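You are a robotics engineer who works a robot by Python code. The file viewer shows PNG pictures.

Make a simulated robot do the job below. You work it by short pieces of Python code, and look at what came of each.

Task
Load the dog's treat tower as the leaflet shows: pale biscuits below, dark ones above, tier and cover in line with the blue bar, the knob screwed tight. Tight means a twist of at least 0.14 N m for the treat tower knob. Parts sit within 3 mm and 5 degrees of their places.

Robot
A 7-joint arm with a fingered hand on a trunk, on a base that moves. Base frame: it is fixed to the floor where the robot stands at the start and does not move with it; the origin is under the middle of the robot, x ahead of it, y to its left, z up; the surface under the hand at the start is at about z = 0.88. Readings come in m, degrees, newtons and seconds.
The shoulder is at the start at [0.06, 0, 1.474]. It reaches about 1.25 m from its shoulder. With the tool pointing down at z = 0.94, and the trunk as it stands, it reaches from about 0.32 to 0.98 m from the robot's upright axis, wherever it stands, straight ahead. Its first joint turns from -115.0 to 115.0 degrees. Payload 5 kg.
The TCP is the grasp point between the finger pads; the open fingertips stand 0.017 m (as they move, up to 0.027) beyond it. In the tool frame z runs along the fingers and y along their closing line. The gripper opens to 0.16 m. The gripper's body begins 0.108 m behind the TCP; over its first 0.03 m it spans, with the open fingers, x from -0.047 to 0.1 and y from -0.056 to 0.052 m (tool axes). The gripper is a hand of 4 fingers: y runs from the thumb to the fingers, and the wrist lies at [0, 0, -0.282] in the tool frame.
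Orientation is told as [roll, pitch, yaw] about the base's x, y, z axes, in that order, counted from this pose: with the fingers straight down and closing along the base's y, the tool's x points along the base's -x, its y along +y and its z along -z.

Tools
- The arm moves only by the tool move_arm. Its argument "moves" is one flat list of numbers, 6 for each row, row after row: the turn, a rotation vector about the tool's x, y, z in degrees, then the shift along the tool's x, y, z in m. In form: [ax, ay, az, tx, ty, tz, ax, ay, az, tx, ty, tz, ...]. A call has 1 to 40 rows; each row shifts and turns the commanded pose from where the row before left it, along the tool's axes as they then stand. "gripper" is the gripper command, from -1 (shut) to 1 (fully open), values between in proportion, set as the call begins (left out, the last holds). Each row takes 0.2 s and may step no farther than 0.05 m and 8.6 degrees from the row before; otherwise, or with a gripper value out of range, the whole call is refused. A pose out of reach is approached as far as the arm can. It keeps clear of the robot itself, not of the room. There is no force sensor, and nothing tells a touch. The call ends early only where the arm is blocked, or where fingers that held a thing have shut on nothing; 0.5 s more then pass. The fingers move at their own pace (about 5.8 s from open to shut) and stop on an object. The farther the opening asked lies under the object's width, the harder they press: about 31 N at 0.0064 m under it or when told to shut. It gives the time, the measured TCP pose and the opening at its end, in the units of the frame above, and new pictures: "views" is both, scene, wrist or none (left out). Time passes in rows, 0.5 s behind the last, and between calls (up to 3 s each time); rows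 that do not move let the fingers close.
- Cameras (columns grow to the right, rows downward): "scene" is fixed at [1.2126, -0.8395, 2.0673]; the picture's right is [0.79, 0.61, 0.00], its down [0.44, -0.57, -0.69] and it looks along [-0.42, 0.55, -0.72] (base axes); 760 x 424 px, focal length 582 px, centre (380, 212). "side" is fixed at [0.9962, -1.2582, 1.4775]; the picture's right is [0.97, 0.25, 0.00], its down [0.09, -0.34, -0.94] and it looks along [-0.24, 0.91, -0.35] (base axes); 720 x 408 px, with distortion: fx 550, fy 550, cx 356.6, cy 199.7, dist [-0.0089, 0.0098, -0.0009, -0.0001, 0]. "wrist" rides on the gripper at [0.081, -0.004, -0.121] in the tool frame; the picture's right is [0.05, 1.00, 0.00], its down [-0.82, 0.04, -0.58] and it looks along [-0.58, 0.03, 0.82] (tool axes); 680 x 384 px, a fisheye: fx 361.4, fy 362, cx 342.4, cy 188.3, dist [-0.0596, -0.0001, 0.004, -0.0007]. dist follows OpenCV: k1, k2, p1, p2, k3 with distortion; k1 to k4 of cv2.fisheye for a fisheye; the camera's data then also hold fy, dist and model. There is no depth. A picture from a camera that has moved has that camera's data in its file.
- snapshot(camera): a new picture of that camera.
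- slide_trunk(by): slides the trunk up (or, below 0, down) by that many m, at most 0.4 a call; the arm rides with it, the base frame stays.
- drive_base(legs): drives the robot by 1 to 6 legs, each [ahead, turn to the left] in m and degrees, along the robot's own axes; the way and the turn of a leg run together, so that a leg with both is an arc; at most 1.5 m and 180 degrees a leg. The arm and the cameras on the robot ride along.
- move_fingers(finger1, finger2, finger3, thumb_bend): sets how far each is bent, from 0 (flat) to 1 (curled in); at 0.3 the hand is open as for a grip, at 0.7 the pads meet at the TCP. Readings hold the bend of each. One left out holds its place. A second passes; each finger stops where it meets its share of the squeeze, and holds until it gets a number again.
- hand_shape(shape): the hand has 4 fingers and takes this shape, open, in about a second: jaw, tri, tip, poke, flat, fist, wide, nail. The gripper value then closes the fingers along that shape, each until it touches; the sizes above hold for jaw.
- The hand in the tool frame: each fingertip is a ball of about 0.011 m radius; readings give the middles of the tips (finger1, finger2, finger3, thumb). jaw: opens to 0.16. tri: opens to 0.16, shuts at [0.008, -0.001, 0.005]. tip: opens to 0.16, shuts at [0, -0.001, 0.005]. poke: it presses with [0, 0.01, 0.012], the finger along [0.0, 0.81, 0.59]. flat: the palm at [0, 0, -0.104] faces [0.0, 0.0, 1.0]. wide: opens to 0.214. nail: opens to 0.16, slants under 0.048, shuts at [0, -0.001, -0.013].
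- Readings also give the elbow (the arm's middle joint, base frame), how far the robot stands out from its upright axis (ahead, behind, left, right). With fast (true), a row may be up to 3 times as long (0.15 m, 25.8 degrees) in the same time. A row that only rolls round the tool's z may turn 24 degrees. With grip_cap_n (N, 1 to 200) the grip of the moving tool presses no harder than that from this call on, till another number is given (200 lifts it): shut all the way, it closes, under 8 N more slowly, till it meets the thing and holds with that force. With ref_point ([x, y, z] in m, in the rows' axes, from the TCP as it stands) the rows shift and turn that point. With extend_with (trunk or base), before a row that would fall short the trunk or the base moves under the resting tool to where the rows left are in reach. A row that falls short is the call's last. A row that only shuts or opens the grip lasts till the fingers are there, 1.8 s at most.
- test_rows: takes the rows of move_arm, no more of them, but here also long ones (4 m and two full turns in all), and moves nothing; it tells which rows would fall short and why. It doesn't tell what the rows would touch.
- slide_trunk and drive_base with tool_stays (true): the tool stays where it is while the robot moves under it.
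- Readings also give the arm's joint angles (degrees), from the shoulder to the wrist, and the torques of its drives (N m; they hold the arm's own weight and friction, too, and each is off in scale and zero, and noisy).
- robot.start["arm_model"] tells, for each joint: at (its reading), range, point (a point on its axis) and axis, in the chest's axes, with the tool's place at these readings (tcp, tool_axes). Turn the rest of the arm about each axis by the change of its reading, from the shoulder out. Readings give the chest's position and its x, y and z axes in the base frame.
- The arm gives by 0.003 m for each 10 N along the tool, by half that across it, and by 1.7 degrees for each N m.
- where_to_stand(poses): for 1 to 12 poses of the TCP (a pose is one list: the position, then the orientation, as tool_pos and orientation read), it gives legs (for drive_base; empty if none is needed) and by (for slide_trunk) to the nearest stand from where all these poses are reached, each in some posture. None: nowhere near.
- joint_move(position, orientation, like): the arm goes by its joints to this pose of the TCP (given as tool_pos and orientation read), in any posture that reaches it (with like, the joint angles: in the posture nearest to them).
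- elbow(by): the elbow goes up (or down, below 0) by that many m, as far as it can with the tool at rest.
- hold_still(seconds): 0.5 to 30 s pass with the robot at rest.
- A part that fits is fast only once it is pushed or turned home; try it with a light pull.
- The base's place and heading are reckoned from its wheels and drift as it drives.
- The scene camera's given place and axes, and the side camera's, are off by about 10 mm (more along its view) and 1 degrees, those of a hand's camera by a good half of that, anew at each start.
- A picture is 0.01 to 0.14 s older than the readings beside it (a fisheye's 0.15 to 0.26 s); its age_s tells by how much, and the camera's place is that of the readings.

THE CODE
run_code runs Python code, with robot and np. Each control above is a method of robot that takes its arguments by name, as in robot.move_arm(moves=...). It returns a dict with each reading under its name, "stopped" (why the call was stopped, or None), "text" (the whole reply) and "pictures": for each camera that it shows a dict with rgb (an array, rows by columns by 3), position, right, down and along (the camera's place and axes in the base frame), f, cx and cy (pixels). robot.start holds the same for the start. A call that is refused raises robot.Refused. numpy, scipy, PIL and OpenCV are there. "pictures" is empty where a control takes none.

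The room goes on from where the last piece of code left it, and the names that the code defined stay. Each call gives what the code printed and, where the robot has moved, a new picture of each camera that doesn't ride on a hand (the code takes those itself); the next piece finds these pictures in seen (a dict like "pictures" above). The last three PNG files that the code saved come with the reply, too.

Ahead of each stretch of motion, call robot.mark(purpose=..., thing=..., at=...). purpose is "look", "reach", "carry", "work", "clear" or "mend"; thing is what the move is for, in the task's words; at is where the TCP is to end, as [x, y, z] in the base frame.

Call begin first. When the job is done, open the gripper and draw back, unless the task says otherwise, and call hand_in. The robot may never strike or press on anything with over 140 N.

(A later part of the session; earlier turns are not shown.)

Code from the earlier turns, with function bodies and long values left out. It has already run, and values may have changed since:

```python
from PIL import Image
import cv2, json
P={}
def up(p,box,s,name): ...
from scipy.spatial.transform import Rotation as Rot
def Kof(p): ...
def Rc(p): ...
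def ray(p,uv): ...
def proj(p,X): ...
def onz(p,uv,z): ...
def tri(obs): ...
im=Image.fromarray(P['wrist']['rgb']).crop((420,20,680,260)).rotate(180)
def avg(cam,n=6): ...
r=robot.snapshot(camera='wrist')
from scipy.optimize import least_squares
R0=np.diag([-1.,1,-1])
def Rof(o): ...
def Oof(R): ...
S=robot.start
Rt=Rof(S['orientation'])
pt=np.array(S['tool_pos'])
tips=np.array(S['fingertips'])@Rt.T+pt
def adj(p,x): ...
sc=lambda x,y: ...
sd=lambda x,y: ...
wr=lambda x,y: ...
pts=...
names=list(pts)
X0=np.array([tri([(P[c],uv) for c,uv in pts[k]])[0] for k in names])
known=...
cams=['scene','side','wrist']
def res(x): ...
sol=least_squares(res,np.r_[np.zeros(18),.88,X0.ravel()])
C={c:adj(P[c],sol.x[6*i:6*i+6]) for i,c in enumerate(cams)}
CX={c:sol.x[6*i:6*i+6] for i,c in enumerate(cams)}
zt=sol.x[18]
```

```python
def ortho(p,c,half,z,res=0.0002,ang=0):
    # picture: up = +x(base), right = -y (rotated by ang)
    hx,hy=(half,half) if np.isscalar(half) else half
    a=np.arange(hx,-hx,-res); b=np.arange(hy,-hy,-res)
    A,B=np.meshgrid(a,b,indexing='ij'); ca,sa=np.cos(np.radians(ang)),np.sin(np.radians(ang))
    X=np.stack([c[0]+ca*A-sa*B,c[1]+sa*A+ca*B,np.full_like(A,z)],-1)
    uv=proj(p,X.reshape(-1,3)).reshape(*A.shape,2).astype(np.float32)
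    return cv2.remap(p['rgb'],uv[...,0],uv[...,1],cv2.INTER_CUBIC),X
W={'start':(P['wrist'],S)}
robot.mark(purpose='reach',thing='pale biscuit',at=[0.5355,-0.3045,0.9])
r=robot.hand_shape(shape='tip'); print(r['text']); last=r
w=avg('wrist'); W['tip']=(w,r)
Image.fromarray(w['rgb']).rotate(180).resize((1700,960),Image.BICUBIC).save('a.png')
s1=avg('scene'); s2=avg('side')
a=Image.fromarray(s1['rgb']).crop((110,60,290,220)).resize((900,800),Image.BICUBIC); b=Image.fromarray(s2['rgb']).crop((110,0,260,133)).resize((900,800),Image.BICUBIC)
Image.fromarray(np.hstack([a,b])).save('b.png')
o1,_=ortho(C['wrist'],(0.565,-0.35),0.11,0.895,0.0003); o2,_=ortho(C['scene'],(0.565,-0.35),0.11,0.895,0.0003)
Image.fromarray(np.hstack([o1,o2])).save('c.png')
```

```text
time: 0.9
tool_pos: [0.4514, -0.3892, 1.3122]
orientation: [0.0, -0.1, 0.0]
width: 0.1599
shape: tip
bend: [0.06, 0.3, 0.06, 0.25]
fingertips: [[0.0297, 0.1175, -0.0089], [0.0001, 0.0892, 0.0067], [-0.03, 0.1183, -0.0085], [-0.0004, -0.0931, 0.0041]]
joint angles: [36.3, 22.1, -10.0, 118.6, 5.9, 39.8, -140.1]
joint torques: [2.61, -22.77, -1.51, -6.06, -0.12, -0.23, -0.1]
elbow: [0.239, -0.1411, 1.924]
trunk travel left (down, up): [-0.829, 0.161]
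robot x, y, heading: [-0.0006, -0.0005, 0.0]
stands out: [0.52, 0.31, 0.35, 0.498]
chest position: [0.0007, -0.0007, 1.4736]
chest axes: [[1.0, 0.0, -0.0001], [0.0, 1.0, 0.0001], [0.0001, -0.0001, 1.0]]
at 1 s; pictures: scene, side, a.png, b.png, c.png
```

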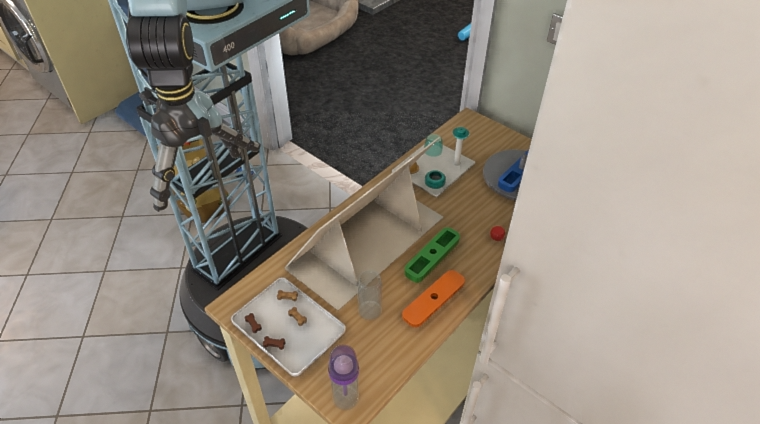

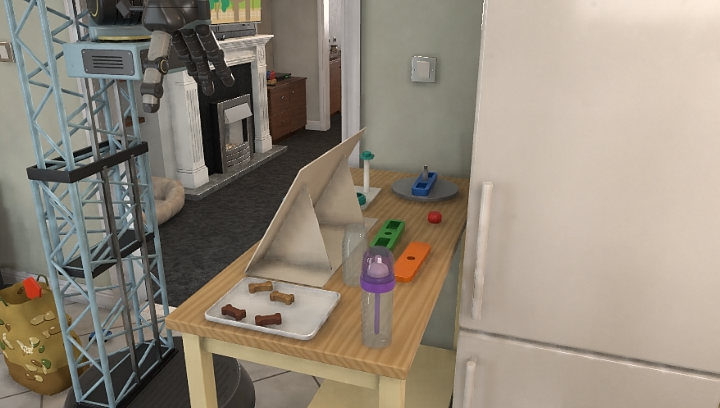

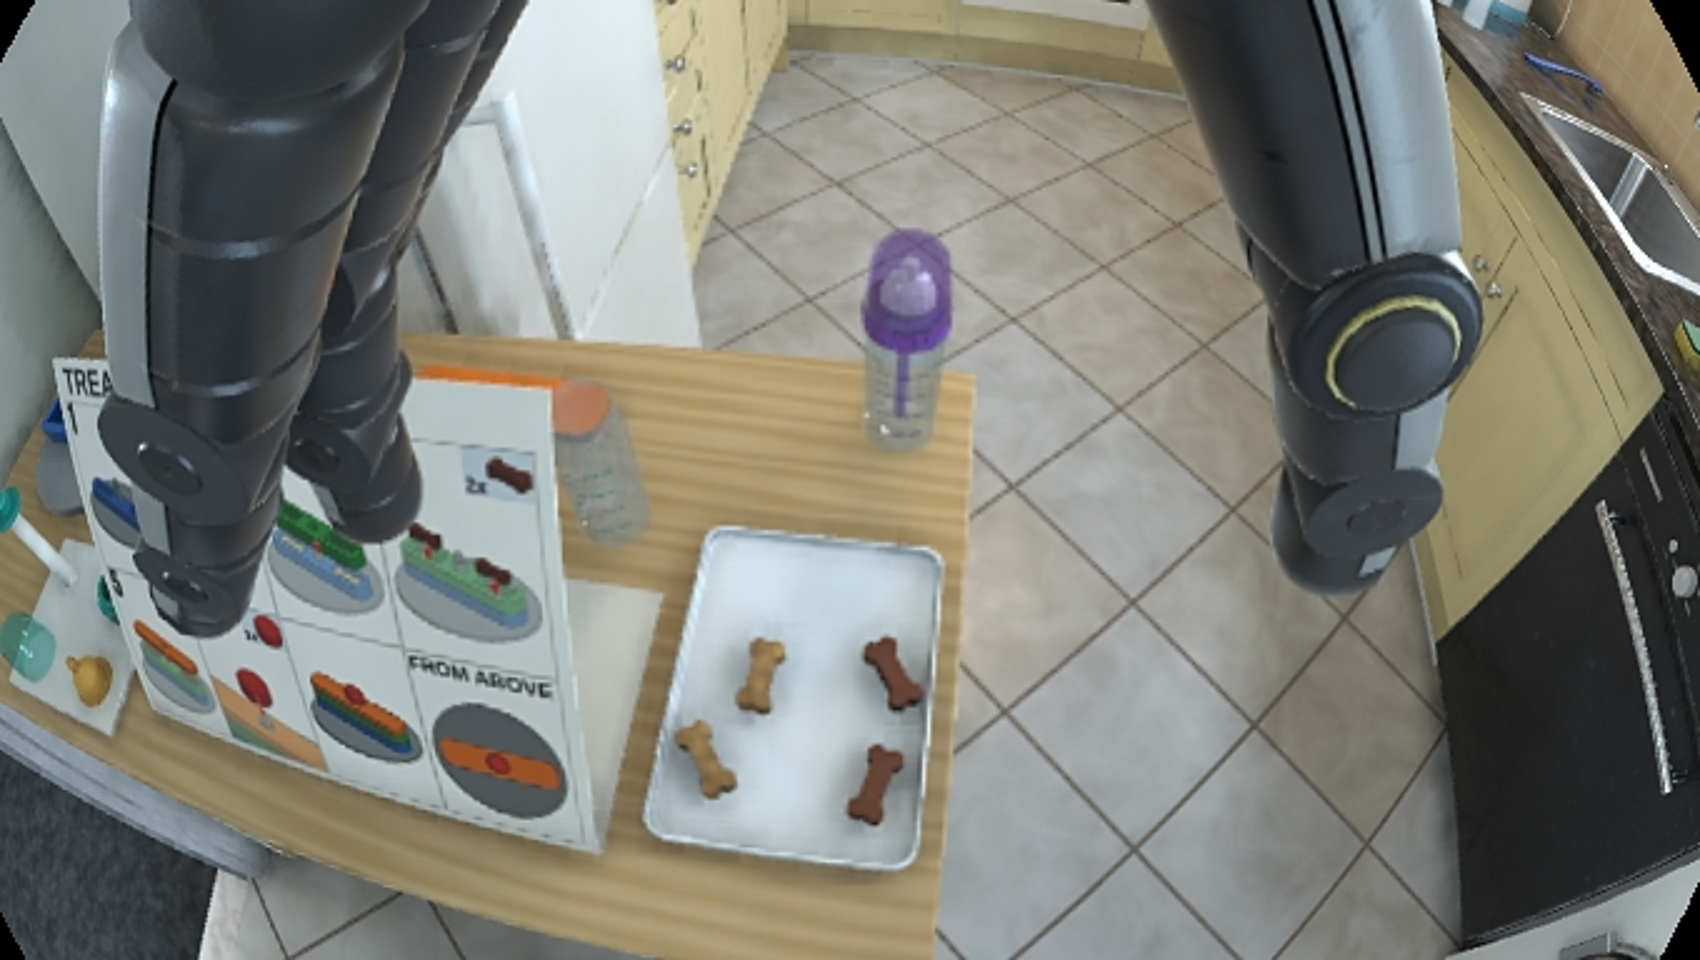

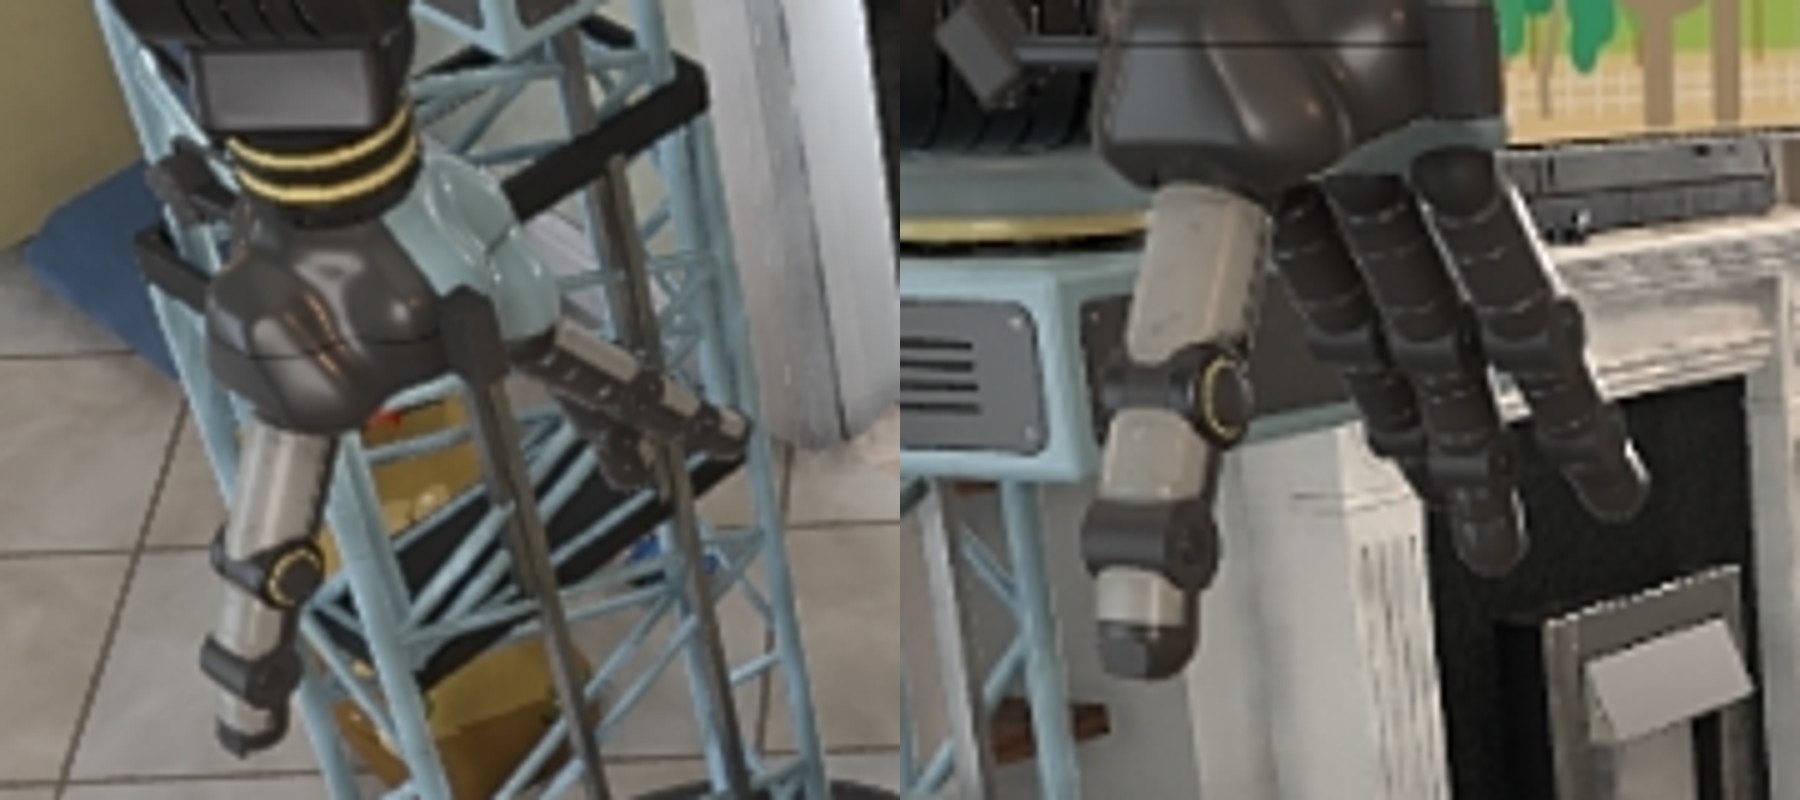

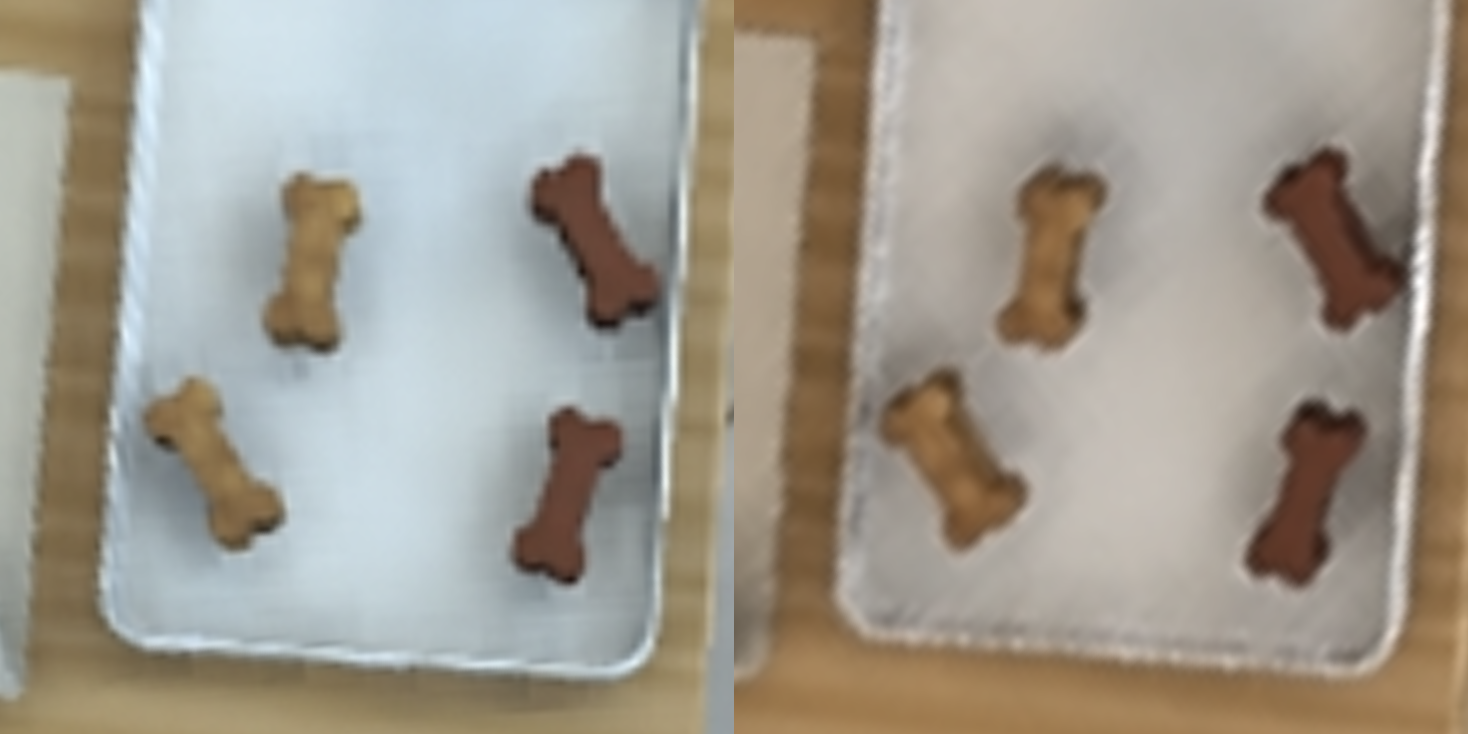

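```python
from scipy.interpolate import PchipInterpolator
def Ry(yaw,tilt=0,roll=0):
    # tilt>0: wrist leans to tool -x ; roll>0: wrist leans to tool +y
    return Rof([0,0,yaw])@Rot.from_euler('y',tilt,degrees=True).as_matrix()@Rot.from_euler('x',roll,degrees=True).as_matrix()
cmd=np.array([0.4514,-0.3892,1.3122,0,0,0.])   # x y z yaw tilt roll
def plan(wps,start=None,v=0.045,w=8.2,ease=2.0):
    Q=np.array([cmd if start is None else start]+[list(q)+[0]*(6-len(q)) for q in wps],float)
    d=[max(np.linalg.norm(b[:3]-a[:3])/v,np.linalg.norm(b[3:]-a[3:])/w,1e-3) for a,b in zip(Q,Q[1:])]
    s=np.r_[0,np.cumsum(d)]; f=PchipInterpolator(s,Q)
    u=np.linspace(0,s[-1],1500); q=f(u); dq=np.diff(q,axis=0)
    L=np.r_[0,np.cumsum(np.maximum(np.linalg.norm(dq[:,:3],axis=1)/v,np.linalg.norm(dq[:,3:],axis=1)/w)+1e-9)]
    n=max(1,int(np.ceil(L[-1])))
    while True:
        k=np.arange(n); sp=np.minimum(1,np.minimum(k+1,n-k)/(ease+1))
        if sp.sum()>=L[-1]: break
        n+=1
    t=np.cumsum(sp)/sp.sum()*L[-1]
    return np.vstack([Q[0],f(np.interp(t,L,u))])
def rows(q):
    out=[]
    for a,b in zip(q,q[1:]):
        Ra,Rb=Ry(*a[3:]),Ry(*b[3:])
        out+=list(Rot.from_matrix(Ra.T@Rb).as_rotvec(degrees=True))+list(Ra.T@(b[:3]-a[:3]))
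    return [float(x) for x in out]
def G(w): return float(np.clip(2*w/0.16-1,-1,1))
def show(r):
    e=Rot.from_matrix(Rof(r['orientation'])@Ry(*cmd[3:]).T).as_rotvec(degrees=True)
    print('t',r['time'],'pos',r['tool_pos'],'ori',r['orientation'],'err mm',np.round((np.array(r['tool_pos'])-cmd[:3])*1000,1),'deg',np.round(e,2),'w',r['width'],'stop',r['stopped'])
    print('  tips',r['fingertips'],'bend',r['bend'],'\n  q',r['joint angles'],'tq',r['joint torques'],'elbow',r['elbow'],'chest',r['chest position'])
def run(q,pad=0,**kw):
    global cmd,last
    m=rows(q)+[0.]*(6*pad)
    for i in range(0,len(m),240):
        last=robot.move_arm(moves=m[i:i+240],**kw)
        if last['stopped']: print('STOPPED',last['text']); break
    cmd=np.array(q[-1]); show(last); return last
def hand_pts(w,shape='tip',curl3=False):
    S_=[]
    for x in(-.037,0,.037):
        for y in(-.046,0,.042):
            for z in(-.114,-.135,-.157): S_.append((x,y,z,.011))
    S_+=[(0,0,-.19,.04),(0,0,-.23,.045),(0,0,-.282,.066),(.086,-.004,-.128,.02)]
    def fing(x,yb,yt,zt,bow):
        for t in np.linspace(0,1,7): S_.append((x,yb+(yt-yb)*t+np.sign(yb)*bow*np.sin(np.pi*t),-.104+(zt+.104)*t,.011 if t==1 else .014))
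    h=w/2+.011; zz=.006+.01*np.sin(np.pi*w/.16)
    fing(0,-.04,-h-.002,zz,.012); fing(0,.038,h,zz,.012)
    for x in(.03,-.03):
        if x<0 and curl3: fing(x,.038,0,-.025,.005)
        elif shape=='tip': fing(x,.038,.118,-.009,0)
        else: fing(x,.038,h,zz,.012)
    return np.array(S_)
LF={k:X for k,X in zip(names,sol.x[19:].reshape(-1,3))}
def quad(a,b,c,n=60,m=60):
    u,v=np.meshgrid(np.linspace(0,1,n),np.linspace(0,1,m)); return a+u.reshape(-1,1)*(b-a)+v.reshape(-1,1)*(c-a)
def cyl(x,y,r,z0,z1):
    a,z=np.meshgrid(np.linspace(0,6.28,30),np.linspace(z0,z1,30)); return np.c_[x+r*np.cos(a.ravel()),y+r*np.sin(a.ravel()),z.ravel()]
from scipy.spatial import cKDTree
OB={'leaflet':quad(LF['leafTR'],LF['leafTL'],LF['leafBR'],100,80),'glass':cyl(.718,-.212,.029,.88,1.012),'bottle':cyl(.812,-.411,.032,.88,1.07),'vent':cyl(.605,.369,.022,.88,1.015),
'fridge':np.vstack([quad(np.array([.945,-.04,.85]),np.array([1.0,.65,.85]),np.array([.945,-.04,1.9]),100,150),cyl(.9835,-.087,.012,.85,1.1)]),'wall':quad(np.array([.4,.68,.85]),np.array([1.0,.63,.85]),np.array([.4,.68,1.8]),90,120)}
OT={k:cKDTree(v) for k,v in OB.items()}
def clear(q,w,shape='tip',curl3=False):
    H=hand_pts(w,shape,curl3); out={}
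    for k,T in OT.items():
        best=(9,)
        for i,a in enumerate(q):
            d=T.query(H[:,:3]@Ry(*a[3:]).T+a[:3])[0]-H[:,3]
            if d.min()<best[0]: best=(round(float(d.min()),3),i,tuple(np.round(H[d.argmin(),:3],3).tolist()))
        if best[0]<.08: out[k]=best
    return out
print(Ry(0,20)@[0,0,-1],Ry(0,0,20)@[0,0,-1])
q1=plan([(0.55,-0.39,1.15,-125),(0.592,-0.355,0.985,-190)])
print(len(q1),clear(q1,.16),clear(q1,.03))
q2=plan([(0.596,-0.334,0.93,-190),(0.596,-0.334,0.903,-190)],start=q1[-1]); print(clear(q2,.026))
print(robot.test_rows(moves=rows(q1))['text'])
for tgt in [(0.79,0.50,0.935,-95),(0.785,0.44,1.05,-95)]:
    qq=np.array([cmd,[0.55,-0.39,1.15,-125,0,0],q2[-1],[.62,-.35,1.2,-180,0,0],[.72,0,1.22,-140,0,0],list(tgt)+[0,0]])
    print(robot.test_rows(moves=rows(qq))['text'])
for t in(15,20,25,30): print(t,clear([np.array([.5355,-.3045,.902,-150,t,0])],.026,curl3=True))
```

```text
[0.342  0.     0.9397] [0.     0.342  0.9397]
27 {'leaflet': (0.015, 23, (0.0, -0.09, -0.012))} {'leaflet': (0.045, 26, (0.0, -0.046, -0.135))}
{'leaflet': (0.021, 4, (-0.037, -0.046, -0.157)), 'glass': (0.074, 4, (0.037, -0.046, -0.114))}
every row is in reach
fingertips at the last pose, as now bent (base frame): [[0.601, -0.476, 0.994], [0.577, -0.443, 0.978], [0.542, -0.466, 0.994], [0.609, -0.263, 0.981]]
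every row is in reach
fingertips at the last pose, as now bent (base frame): [[0.911, 0.52, 0.944], [0.881, 0.492, 0.928], [0.906, 0.46, 0.944], [0.698, 0.508, 0.931]]
every row is in reach
fingertips at the last pose, as now bent (base frame): [[0.906, 0.46, 1.059], [0.876, 0.432, 1.043], [0.901, 0.4, 1.059], [0.693, 0.448, 1.046]]
15 {'leaflet': (0.009, 0, (0.086, -0.004, -0.128))}
20 {'leaflet': (0.012, 0, (0.086, -0.004, -0.128))}
25 {'leaflet': (0.018, 0, (0.0, -0.045, -0.047))}
30 {'leaflet': (0.019, 0, (0.0, -0.041, -0.027))}
at 1 s; pictures: scene, side
```

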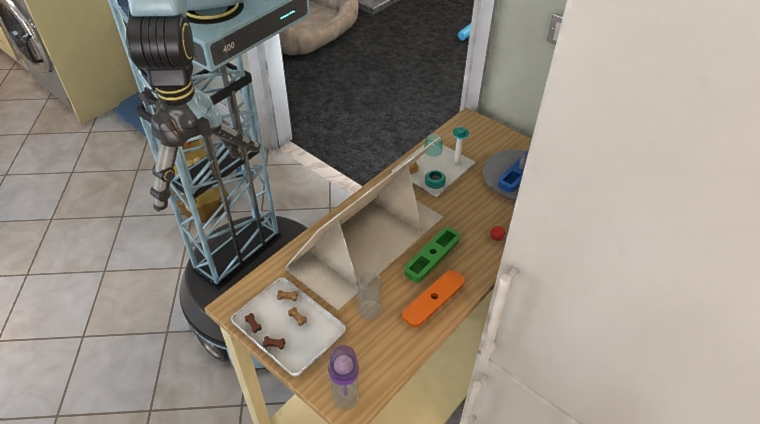

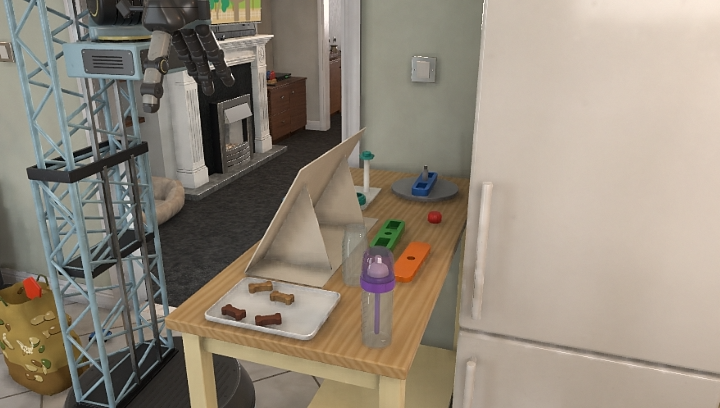

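```python
robot.mark(purpose='reach',thing='pale biscuit',at=[0.596,-0.334,0.902])
run(q1,gripper=G(0.026))
def look(name,s=2,fn='a.png'):
    w=avg('wrist'); W[name]=(w,last); up(w,(0,0,680,384),s,fn); return w
look('p2')
s2=avg('side'); up(s2,(170,100,400,350),4,'b.png')
```

```text
t 6.6 pos [0.5926, -0.3543, 0.9852] ori [-0.3, -0.2, 169.7] err mm [0.6 0.7 0.2] deg [ 0.33  0.14 -0.3 ] w 0.0259 stop None
  tips [[0.0304, 0.1244, -0.014], [0.0, 0.0233, 0.0056], [-0.0297, 0.1238, -0.014], [-0.0001, -0.0252, 0.004]] bend [0.01, 0.64, 0.01, 0.64] 
  q [8.0, 66.6, -33.5, 101.8, 65.4, 34.1, 16.3] tq [3.11, -33.39, -9.16, -0.04, 0.05, -0.5, -0.11] elbow [0.5243, -0.0871, 1.6414] chest [0.0011, -0.0007, 1.4739]
at 7 s; pictures: scene, side, a.png, b.png
```

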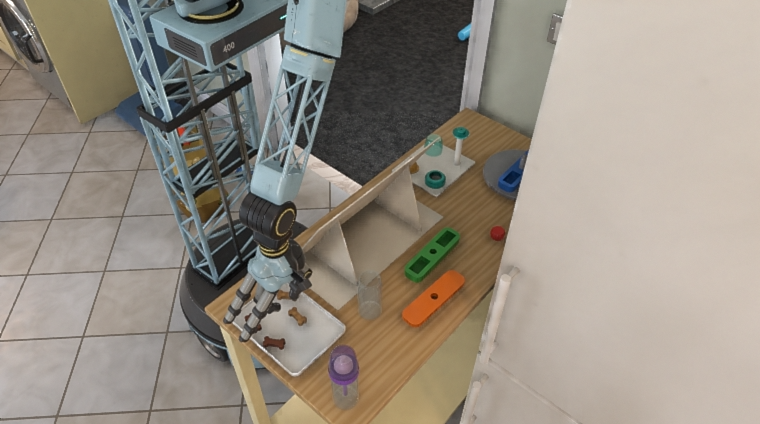

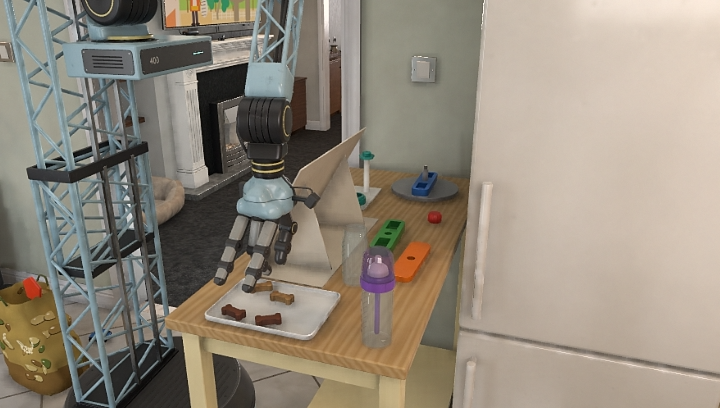

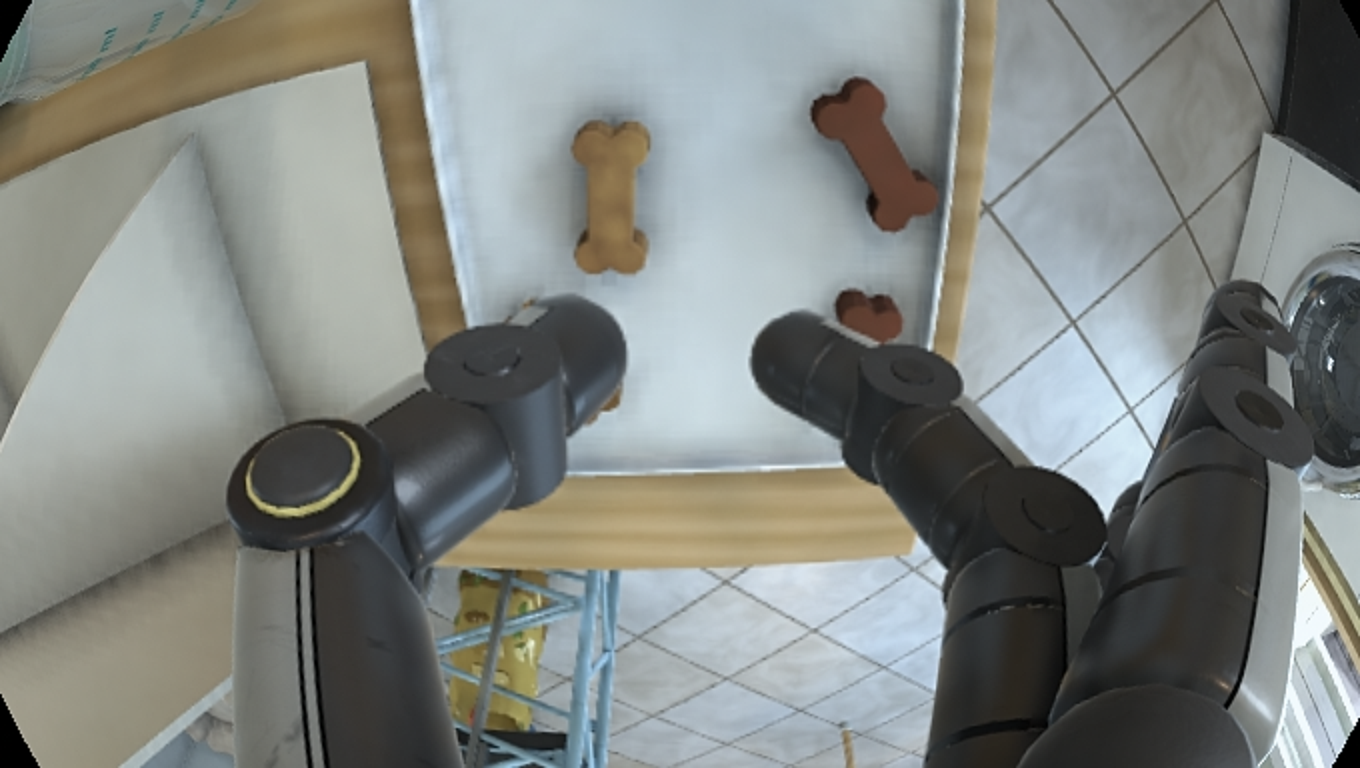

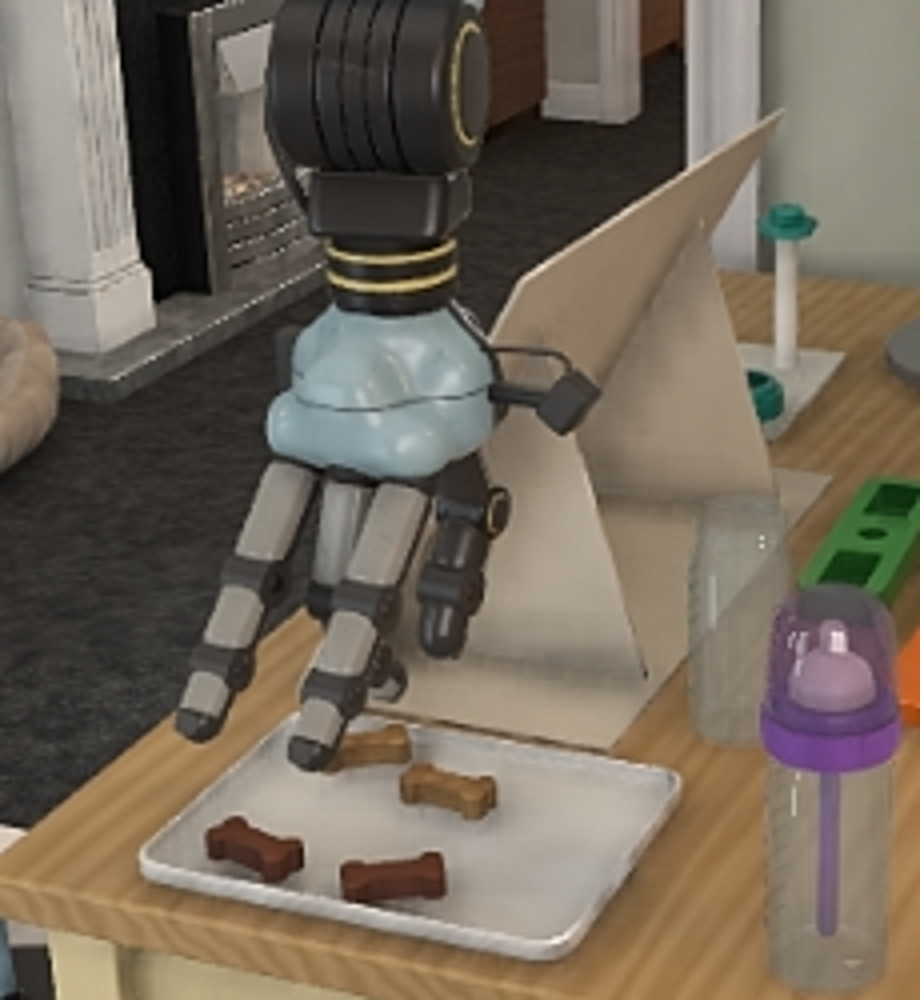

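```python
from scipy.ndimage import map_coordinates, gaussian_filter
from PIL import ImageDraw
def orthon(R): U,_,V=np.linalg.svd(R); return U@V
# nominal camera in the tool frame (mean over pictures)
def camtool():
    Rs=[Rof(r['orientation']).T@orthon(Rc(w)) for w,r in W.values()]
    ps=[Rof(r['orientation']).T@(w['position']-r['tool_pos']) for w,r in W.values()]
    return orthon(np.mean(Rs,0)),np.mean(ps,0)
RCT,PCT=camtool()
def toolpose(n):
    w,r=W[n]; return orthon(Rc(w))@RCT.T,np.array(r['tool_pos'])
def tipsW(n):
    R,p=toolpose(n); return np.array(W[n][1]['fingertips'])@R.T+p
def edges(rgb,uv,nrm,rng=3,sig=0.6):
    im=gaussian_filter(rgb.astype(float),(sig,sig,0)); t=np.arange(-rng-.5,rng+.501,.1)
    pp=uv[:,None,:]+t[None,:,None]*nrm[:,None,:]
    v=np.stack([map_coordinates(im[...,c],[pp[...,1],pp[...,0]],order=3,mode='nearest') for c in range(3)],-1)
    g=np.linalg.norm(v[:,10:]-v[:,:-10],axis=2); tt=t[5:-5]
    k=(g*np.exp(-(tt/(1.5*rng))**2)).argmax(1); ok=(k>0)&(k<len(tt)-1)
    return uv+tt[k][:,None]*nrm,g[np.arange(len(k)),k]*ok
def ballfit(n,c,r,a0,a1):
    w=W[n][0]; c=np.array(c,float)
    for it in range(3):
        a=np.radians(np.linspace(a0,a1,40)); N=np.c_[np.cos(a),-np.sin(a)]
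        e,g=edges(w['rgb'],c+r*N,N,4 if it==0 else 2); e=e[g>8]
        s=least_squares(lambda x:np.linalg.norm(e-x[:2],axis=1)-x[2],[*c,r],loss='soft_l1',f_scale=.2); c,r=s.x[:2],s.x[2]
    print(n,c,r,np.std(s.fun)); return e
def over(p,curves,box,s,fn=None):
    im=Image.fromarray(p['rgb']).crop(box); im=im.resize((int(im.width*s),int(im.height*s)),Image.BICUBIC); d=ImageDraw.Draw(im)
    for cv,col in zip(curves,['red','cyan','yellow','magenta','lime','white']*5):
        for u in np.atleast_2d(cv):
            x,y=(u+.5-box[:2])*s; d.ellipse([x-1,y-1,x+1,y+1],fill=col)
    if fn: im.save(fn)
    return im
BE=[('p2',1,ballfit('p2',(400,180),24.5,85,240)),('p2',3,ballfit('p2',(285,176),28,-35,95)),
('tip',3,ballfit('tip',(147,168),22,-10,120)),('start',3,ballfit('start',(149,168),22,-10,120)),
('start',0,ballfit('start',(551,132),22,90,200)),('start',1,ballfit('start',(531,186),19,90,200)),('start',2,ballfit('start',(511,233),17,90,190))]
a=over(W['p2'][0],[BE[0][2],BE[1][2],proj(adj(W['p2'][0],CX['wrist']),tipsW('p2')),proj(W['p2'][0],tipsW('p2'))],(240,20,500,240),5,'a.png')
over(W['start'][0],[b[2] for b in BE[4:]]+[proj(adj(W['start'][0],CX['wrist']),tipsW('start'))],(470,90,610,270),5,'b.png')
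# finger joints in the tool frame
def intool(n,uv,x,dl=None):
    w=adj(W[n][0],CX['wrist'] if dl is None else dl); R,p=toolpose(n); o=R.T@(w['position']-p); d=R.T@ray(w,uv); return o+d*(x-o[0])/d[0]
for uv,x in[((305,477),.014),((492,363),.014),((910,374),.012),((1045,515),.012)]: print(intool('p2',np.array(uv)/2-.5,x))
```

```text
p2 [399.7077 180.057 ] 24.642810830920407 0.2308168202688236
p2 [281.5614 178.4141] 31.54969998782209 0.44593141611957626
tip [146.515  169.1604] 23.751412036149063 0.3176051946530446
start [146.9298 169.1658] 23.966141997779292 0.43391955543698557
start [547.804  128.8922] 19.5433259244174 0.26199760466705246
start [531.3495 186.6406] 20.73764016878272 0.357458130054353
start [511.4618 233.4158] 18.327707979689404 0.12439922928498792
[ 0.014  -0.0598 -0.0471]
[ 0.014  -0.0363 -0.0146]
[ 0.012   0.0404 -0.0087]
[ 0.012   0.0552 -0.0463]
at 7 s; pictures: a.png, b.png
```

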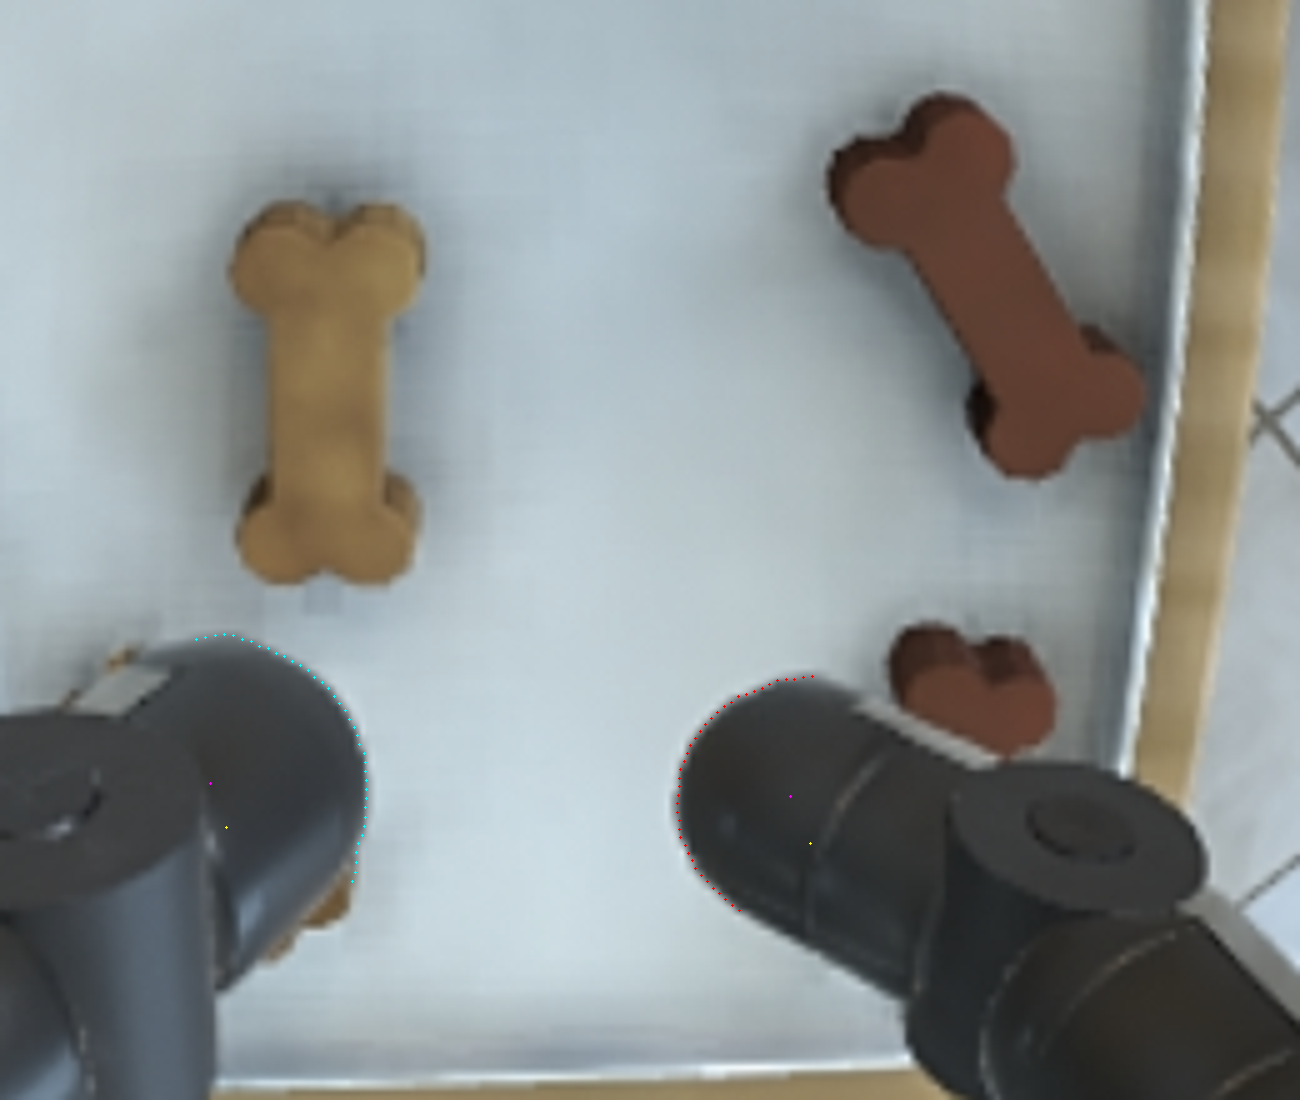

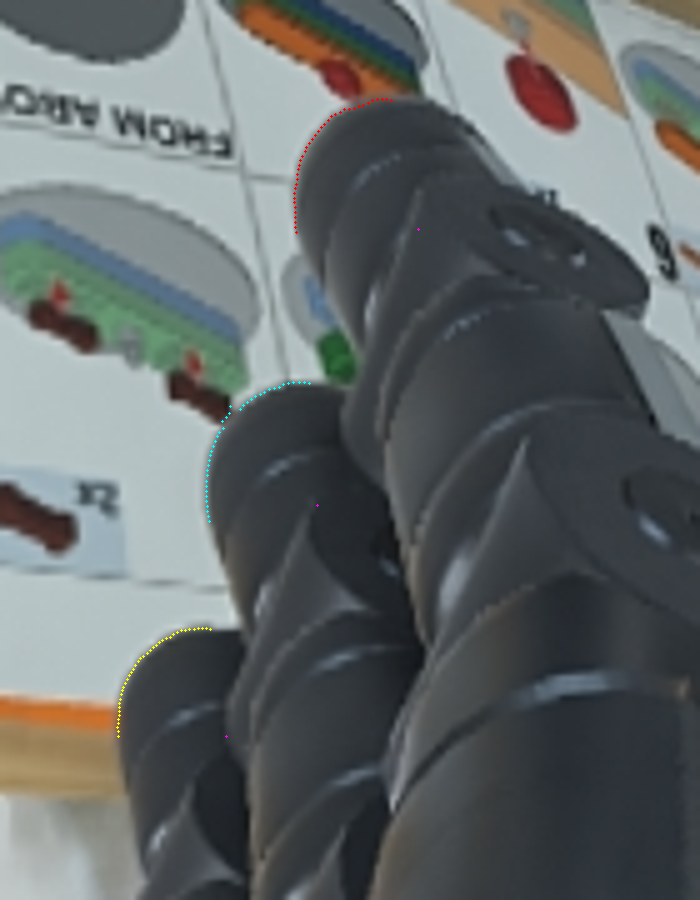

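```python
def sd_bis(u,v,sh):
    a,b,rl,hw=sh; u=np.abs(u); v=np.abs(v)
    d1=np.hypot(u-a,v-b)-rl; dx,dy=u-a,v-hw
    return np.minimum(d1,np.hypot(np.maximum(dx,0),np.maximum(dy,0))+np.minimum(np.maximum(dx,dy),0))
def sil(p,e,pose,z0,z1,sdf,sh,nz=9):
    d=ray(p,e); o=p['position']; z=np.linspace(z0,z1,nz)
    t=(z[None]-o[2])/d[:,2:3]; x=o[0]+t*d[:,0:1]-pose[0]; y=o[1]+t*d[:,1:2]-pose[1]
    c,s=np.cos(np.radians(pose[2])),np.sin(np.radians(pose[2]))
    return sdf(c*x+s*y,-s*x+c*y,sh).min(1)*p['f']/t.mean(1)
def contour(rgb,mask,seed,step=1,rng=1.5):
    n,lab=cv2.connectedComponents(mask.astype(np.uint8)); m=(lab==lab[int(seed[1]),int(seed[0])])&mask
    cs,_=cv2.findContours(m.astype(np.uint8),cv2.RETR_EXTERNAL,cv2.CHAIN_APPROX_NONE); c=max(cs,key=len)
    mm=np.zeros(m.shape,np.uint8); cv2.drawContours(mm,[c],-1,1,-1); c=c[::step,0].astype(float)
    gy,gx=np.gradient(gaussian_filter(mm.astype(float),1.2)); N=-np.c_[gx[c[:,1].astype(int),c[:,0].astype(int)],gy[c[:,1].astype(int),c[:,0].astype(int)]]
    N/=np.linalg.norm(N,axis=1)[:,None]+1e-9
    e,g=edges(rgb,c+.5*N,N,rng); return e[g>8]
def bmask(rgb): f=rgb.astype(float); return (f[...,0]-f[...,2]>8)&(f[...,2]<125)
BP={'pale1':[.5355,-.3045,29],'pale2':[.596,-.334,-8],'dark1':[.526,-.41,-16],'dark2':[.6015,-.418,28]}
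BS=[]
for n,ks in[('start',list(BP)),('p2',['pale2','dark2'])]:
    w=W[n][0]
    for k in ks:
        seed=proj(adj(w,CX['wrist']),[*BP[k][:2],.892]) if n=='start' else {'pale2':(305,100),'dark2':(438,78)}[k]
        BS.append((n,k,contour(w['rgb'],bmask(w['rgb']),seed)))
for n in['scene','side']:
    for k in BP:
        if k=='dark2': continue
        f=P[n]['rgb'].astype(float); BS.append((n,k,contour(P[n]['rgb'],(f[...,2]<105)&(f[...,0]-f[...,2]>15),proj(C[n],[*BP[k][:2],.892]))))
PT={k:[(('start' if c=='wrist' else c),uv) for c,uv in v] for k,v in pts.items() if k not in BP}
PT['leafBackR'].append(('p2',(365/2-.5,62/2-.5))); PT['tblcorner'].append(('p2',(911/2-.5,553/2-.5)))
KN=[(c,'start',i,uv) for c,i,uv in known]+[('side','p2',2,(170+200/4-.5,100+718/4-.5)),('side','p2',0,(170+313/4-.5,100+746/4-.5)),('side','p2',3,(170+443/4-.5,100+632/4-.5))]
def BA():
    wn=[n for n in W if n!='tip']; pn=list(PT); bn=list(BP)
    X0=np.array([tri([(C[c] if c in C else W[c][0],uv) for c,uv in PT[k]])[0] for k in pn])
    parts=dict(cam=np.zeros((3,6)),zt=np.array([.88]),rad=np.array([.0105,.013]),noise=np.zeros((len(wn),6)),X=X0,bp=np.array([BP[k] for k in bn]),sh=np.array([.018,.005,.0062,.007]),bz=np.array([.882,.895]))
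    def unp(x):
        o={};i=0
        for k,v in parts.items(): o[k]=x[i:i+v.size].reshape(v.shape); i+=v.size
        return o
    def camsof(o):
        D={'scene':adj(P['scene'],o['cam'][0]),'side':adj(P['side'],o['cam'][1])}
        for n,z in zip(wn,o['noise']): D[n]=adj(W[n][0],o['cam'][2]+z)
        return D
    def res(x,v=False):
        o=unp(x); D=camsof(o); r={}
        r['pt']=np.concatenate([(proj(D[c],X)-uv)/.6 for k,X in zip(pn,o['X']) for c,uv in PT[k]])
        r['pl']=np.array([(X[2]-o['zt'][0]-(.001 if 'leaf' in k else 0))/.001 for k,X in zip(pn,o['X']) if k.startswith(('tbl','leafBack','cloth'))])
        r['kn']=np.concatenate([(proj(D[c],tipsW(n)[i])-uv)/.7 for c,n,i,uv in KN])
        b=[]
        for n,i,e in BE:
            w=adj(W[n][0],o['cam'][2]); T=tipsW(n)[i]-w['position']
            b.append((np.linalg.norm(np.cross(ray(w,e),T),axis=1)-o['rad'][int(i==3)])/(.003 if i==3 else .0012))
        r['ball']=np.concatenate(b)
        r['bis']=np.concatenate([sil(D[n],e,o['bp'][bn.index(k)],*o['bz'],sd_bis,o['sh'])/1. for n,k,e in BS])
        r['pr']=np.r_[(o['cam']/(np.array([[1],[1],[.55]])*[.007,.007,.012,.012,.012,.012])).ravel(),(o['noise']/[.0004,.0004,.0004,.002,.002,.002]).ravel(),(o['zt']-.88)/.005,(o['bz'][0]-o['zt']-.002)/.001,(o['rad']-[.0105,.013])/.001]
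        if v: print({k:round(float(np.sqrt(np.mean(a**2))),2) for k,a in r.items()})
        return np.concatenate(list(r.values()))
    s=least_squares(res,np.concatenate([v.ravel() for v in parts.values()]),loss='soft_l1',x_scale='jac',max_nfev=25)
    res(s.x,True); o=unp(s.x); o['P']=dict(zip(pn,o['X'])); o['B']=dict(zip(bn,o['bp'])); return o,camsof(o)
import time; t0=time.time()
O,D=BA(); print(time.time()-t0)
for k in['cam','zt','rad','noise','sh','bz','B','P']: print(k,O[k])
```

```text
{'pt': 68.19, 'pl': 185.46, 'kn': 81.09, 'ball': 0.84, 'bis': 6.68, 'pr': 74.59}
7.515029191970825
cam [[-0.0129  0.0202 -0.0571 -0.0276  0.0164  0.0772]
 [-0.0712 -0.2961  0.5259 -0.5033 -0.0427  0.1075]
 [-0.0014 -0.0012 -0.0037  0.0129 -0.02   -0.0108]]
zt [0.6336]
rad [0.0133 0.0115]
noise [[-0.0104  0.0045 -0.0114  0.0624 -0.0379 -0.1002]
 [-0.0173 -0.0051 -0.0199 -0.0124 -0.0199  0.0945]]
sh [0.0155 0.1379 0.0483 0.0602]
bz [0.225  1.1365]
B {'pale1': array([  0.5969,  -0.3398, 133.5482]), 'pale2': array([  0.6063,  -0.3538, -39.9642]), 'dark1': array([ 0.4539, -0.4013,  7.7712]), 'dark2': array([ 0.602 , -0.4583, 12.5576])}
P {'green': array([ 0.6334, -0.1982,  0.8884]), 'orange': array([ 0.6772, -0.1542,  0.8325]), 'knob': array([ 0.6506,  0.4096, -0.3337]), 'tblcorner': array([ 0.291 , -0.42  ,  0.8077]), 'tblcorner2': array([ 0.712 , -0.4616,  1.003 ]), 'leafTR': array([ 0.5975, -0.2749,  1.0999]), 'leafTL': array([0.5262, 0.1141, 1.0294]), 'leafBR': array([ 0.4218, -0.3375,  0.8073]), 'leafBackR': array([ 0.6574, -0.155 ,  0.6385]), 'leafBackL': array([0.5057, 0.1912, 0.5628]), 'venttop': array([0.4833, 0.335 , 0.5716]), 'glasstop': array([ 0.6483, -0.3183,  0.9928]), 'bluepocket': array([ 0.556,  0.738, -0.64 ]), 'cloth': array([0.5109, 0.2984, 0.6351])}
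at 7 s; pictures: none, as the robot has not moved
```

```python
D0={'scene':C['scene'],'side':C['side'],'start':C['wrist'],'p2':W['p2'][0]}
BS2=[]
for n,k,e in BS:
    r_=sil(D0[n],e,BP[k],.882,.895,sd_bis,[.018,.005,.0062,.007]); print(n,k,len(e),np.percentile(np.abs(r_),[50,90,100]).round(1))
    if np.abs(r_).max()<(12 if n=='p2' else 3): BS2.append((n,k,e))
BS=BS2
O,D=BA()
for k in['cam','zt','rad','noise','sh','bz','B','P']: print(k,O[k])
```

```text
start pale1 76 [0.8 1.5 1.8]
start pale2 75 [1.  1.6 2.2]
start dark1 81 [0.5 1.2 1.5]
start dark2 74 [1.3 1.9 2.8]
p2 pale2 204 [4.8 6.1 6.9]
p2 dark2 187 [2.4 3.6 4.4]
scene pale1 53 [0.6 1.2 1.4]
scene pale2 47 [0.5 0.9 1.3]
scene dark1 48 [0.4 1.  1.3]
side pale1 1495 [190.1 261.6 318.6]
side pale2 1495 [166.8 255.  324.1]
side dark1 64 [1.1 3.  4.4]
{'pt': 0.68, 'pl': 0.67, 'kn': 0.84, 'ball': 0.38, 'bis': 0.3, 'pr': 0.83}
cam [[ 0.0037 -0.0029 -0.0022 -0.0052  0.0113 -0.0025]
 [ 0.0008 -0.0014  0.0082 -0.0031 -0.0008 -0.0056]
 [-0.0008 -0.001  -0.0007  0.0028  0.0011 -0.0096]]
zt [0.8778]
rad [0.01   0.0122]
noise [[ 0.0001 -0.0001  0.0001  0.      0.0003  0.0011]
 [ 0.      0.0001 -0.0002 -0.0001  0.0011 -0.0004]]
sh [0.0184 0.0053 0.0065 0.0073]
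bz [0.8838 0.8939]
B {'pale1': array([ 0.5356, -0.3002, 32.0326]), 'pale2': array([ 0.5969, -0.3296, -9.0533]), 'dark1': array([  0.5266,  -0.4075, -17.2523]), 'dark2': array([ 0.6035, -0.4154, 28.3748])}
P {'green': array([0.7449, 0.0303, 0.8974]), 'orange': array([ 0.8233, -0.081 ,  0.8904]), 'knob': array([0.845 , 0.1941, 0.8989]), 'tblcorner': array([ 0.3973, -0.4444,  0.8772]), 'tblcorner2': array([ 0.8814, -0.4771,  0.8764]), 'leafTR': array([ 0.6165, -0.2523,  1.1443]), 'leafTL': array([0.649 , 0.1719, 1.1404]), 'leafBR': array([ 0.4678, -0.237 ,  0.881 ]), 'leafBackR': array([ 0.6579, -0.2524,  0.8791]), 'leafBackL': array([0.6894, 0.167 , 0.8785]), 'venttop': array([0.6011, 0.3785, 1.0097]), 'glasstop': array([ 0.7183, -0.2071,  1.009 ]), 'bluepocket': array([0.7761, 0.3925, 0.9121]), 'cloth': array([0.6424, 0.4227, 0.8779])}
at 7 s; pictures: none, as the robot has not moved
```

```python
LF=O['P']; OB['leaflet']=quad(LF['leafTR'],LF['leafTL'],LF['leafBR'],100,80); OB['glass']=cyl(.718,-.207,.029,.88,1.012); OB['vent']=cyl(.601,.378,.022,.88,1.015)
OT={k:cKDTree(v) for k,v in OB.items()}
C['scene'],C['side']=D['scene'],D['side']; CX['wrist']=O['cam'][2]
for k in BP: BP[k]=list(O['B'][k])
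def hand_pts(w,shape='tip',curl3=False):
    S_=[]
    for x in(-.037,0,.037):
        for y in(-.046,0,.042):
            for z in(-.114,-.135,-.157): S_.append((x,y,z,.011))
    S_+=[(0,0,-.19,.04),(0,0,-.23,.045),(0,0,-.282,.066),(.086,-.004,-.128,.02)]
    def fing(x,J,r):
        J=np.array(J)
        for a,b in zip(J,J[1:]):
            for t in(0,.33,.66): S_.append((x,*(a+(b-a)*t),r+.002))
        S_.append((x,*J[-1],r))
    e=(w-.026)/2
    F=[(.038,-.104),(.055+.3*e,-.046),(.040+.75*e,-.011),(.0233+e,.006)]
    fing(0,[(-.04,-.104),(-.060-.3*e,-.047),(-.038-.8*e,-.015),(-.0252-e,.004)],.0125); fing(0,F,.0105)
    for x in(.03,-.03):
        if x<0 and curl3: fing(x,[(.038,-.104),(.03,-.044),(-.005,-.03),(-.02,-.045)],.0105)
        elif shape=='tip': fing(x,[(.038,-.104),(.08,-.06),(.124,-.014)],.0105)
        else: fing(x,F,.0105)
    return np.array(S_)
q=plan([(0.5964,-0.3302,0.925,-188.8),(0.5964,-0.3302,0.8985,-188.8)],v=.025); print(len(q),clear(q,.026))
run(q); look('p2g')
s2=avg('side'); up(s2,(200,220,350,350),7,'b.png')
```

```text
7 {'leaflet': (0.021, 6, (-0.037, -0.046, -0.157)), 'glass': (0.074, 6, (0.037, -0.046, -0.114))}
t 8.1 pos [0.5964, -0.331, 0.9017] ori [-0.1, 0.1, 171.0] err mm [ 0.  -0.8  3.2] deg [ 0.08 -0.11 -0.2 ] w 0.0268 stop None
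  tips [[0.0304, 0.1244, -0.014], [0.0, 0.0233, 0.0056], [-0.0297, 0.1238, -0.014], [0.0002, -0.0248, 0.0038]] bend [0.01, 0.64, 0.01, 0.63] 
  q [9.4, 73.4, -28.3, 98.2, 70.4, 28.9, 13.0] tq [3.2, -29.71, -5.85, 0.71, 0.17, -0.77, -0.06] elbow [0.5382, -0.1011, 1.5785] chest [-0.0005, 0.0006, 1.474]
at 8 s; pictures: scene, side, a.png, b.png
```

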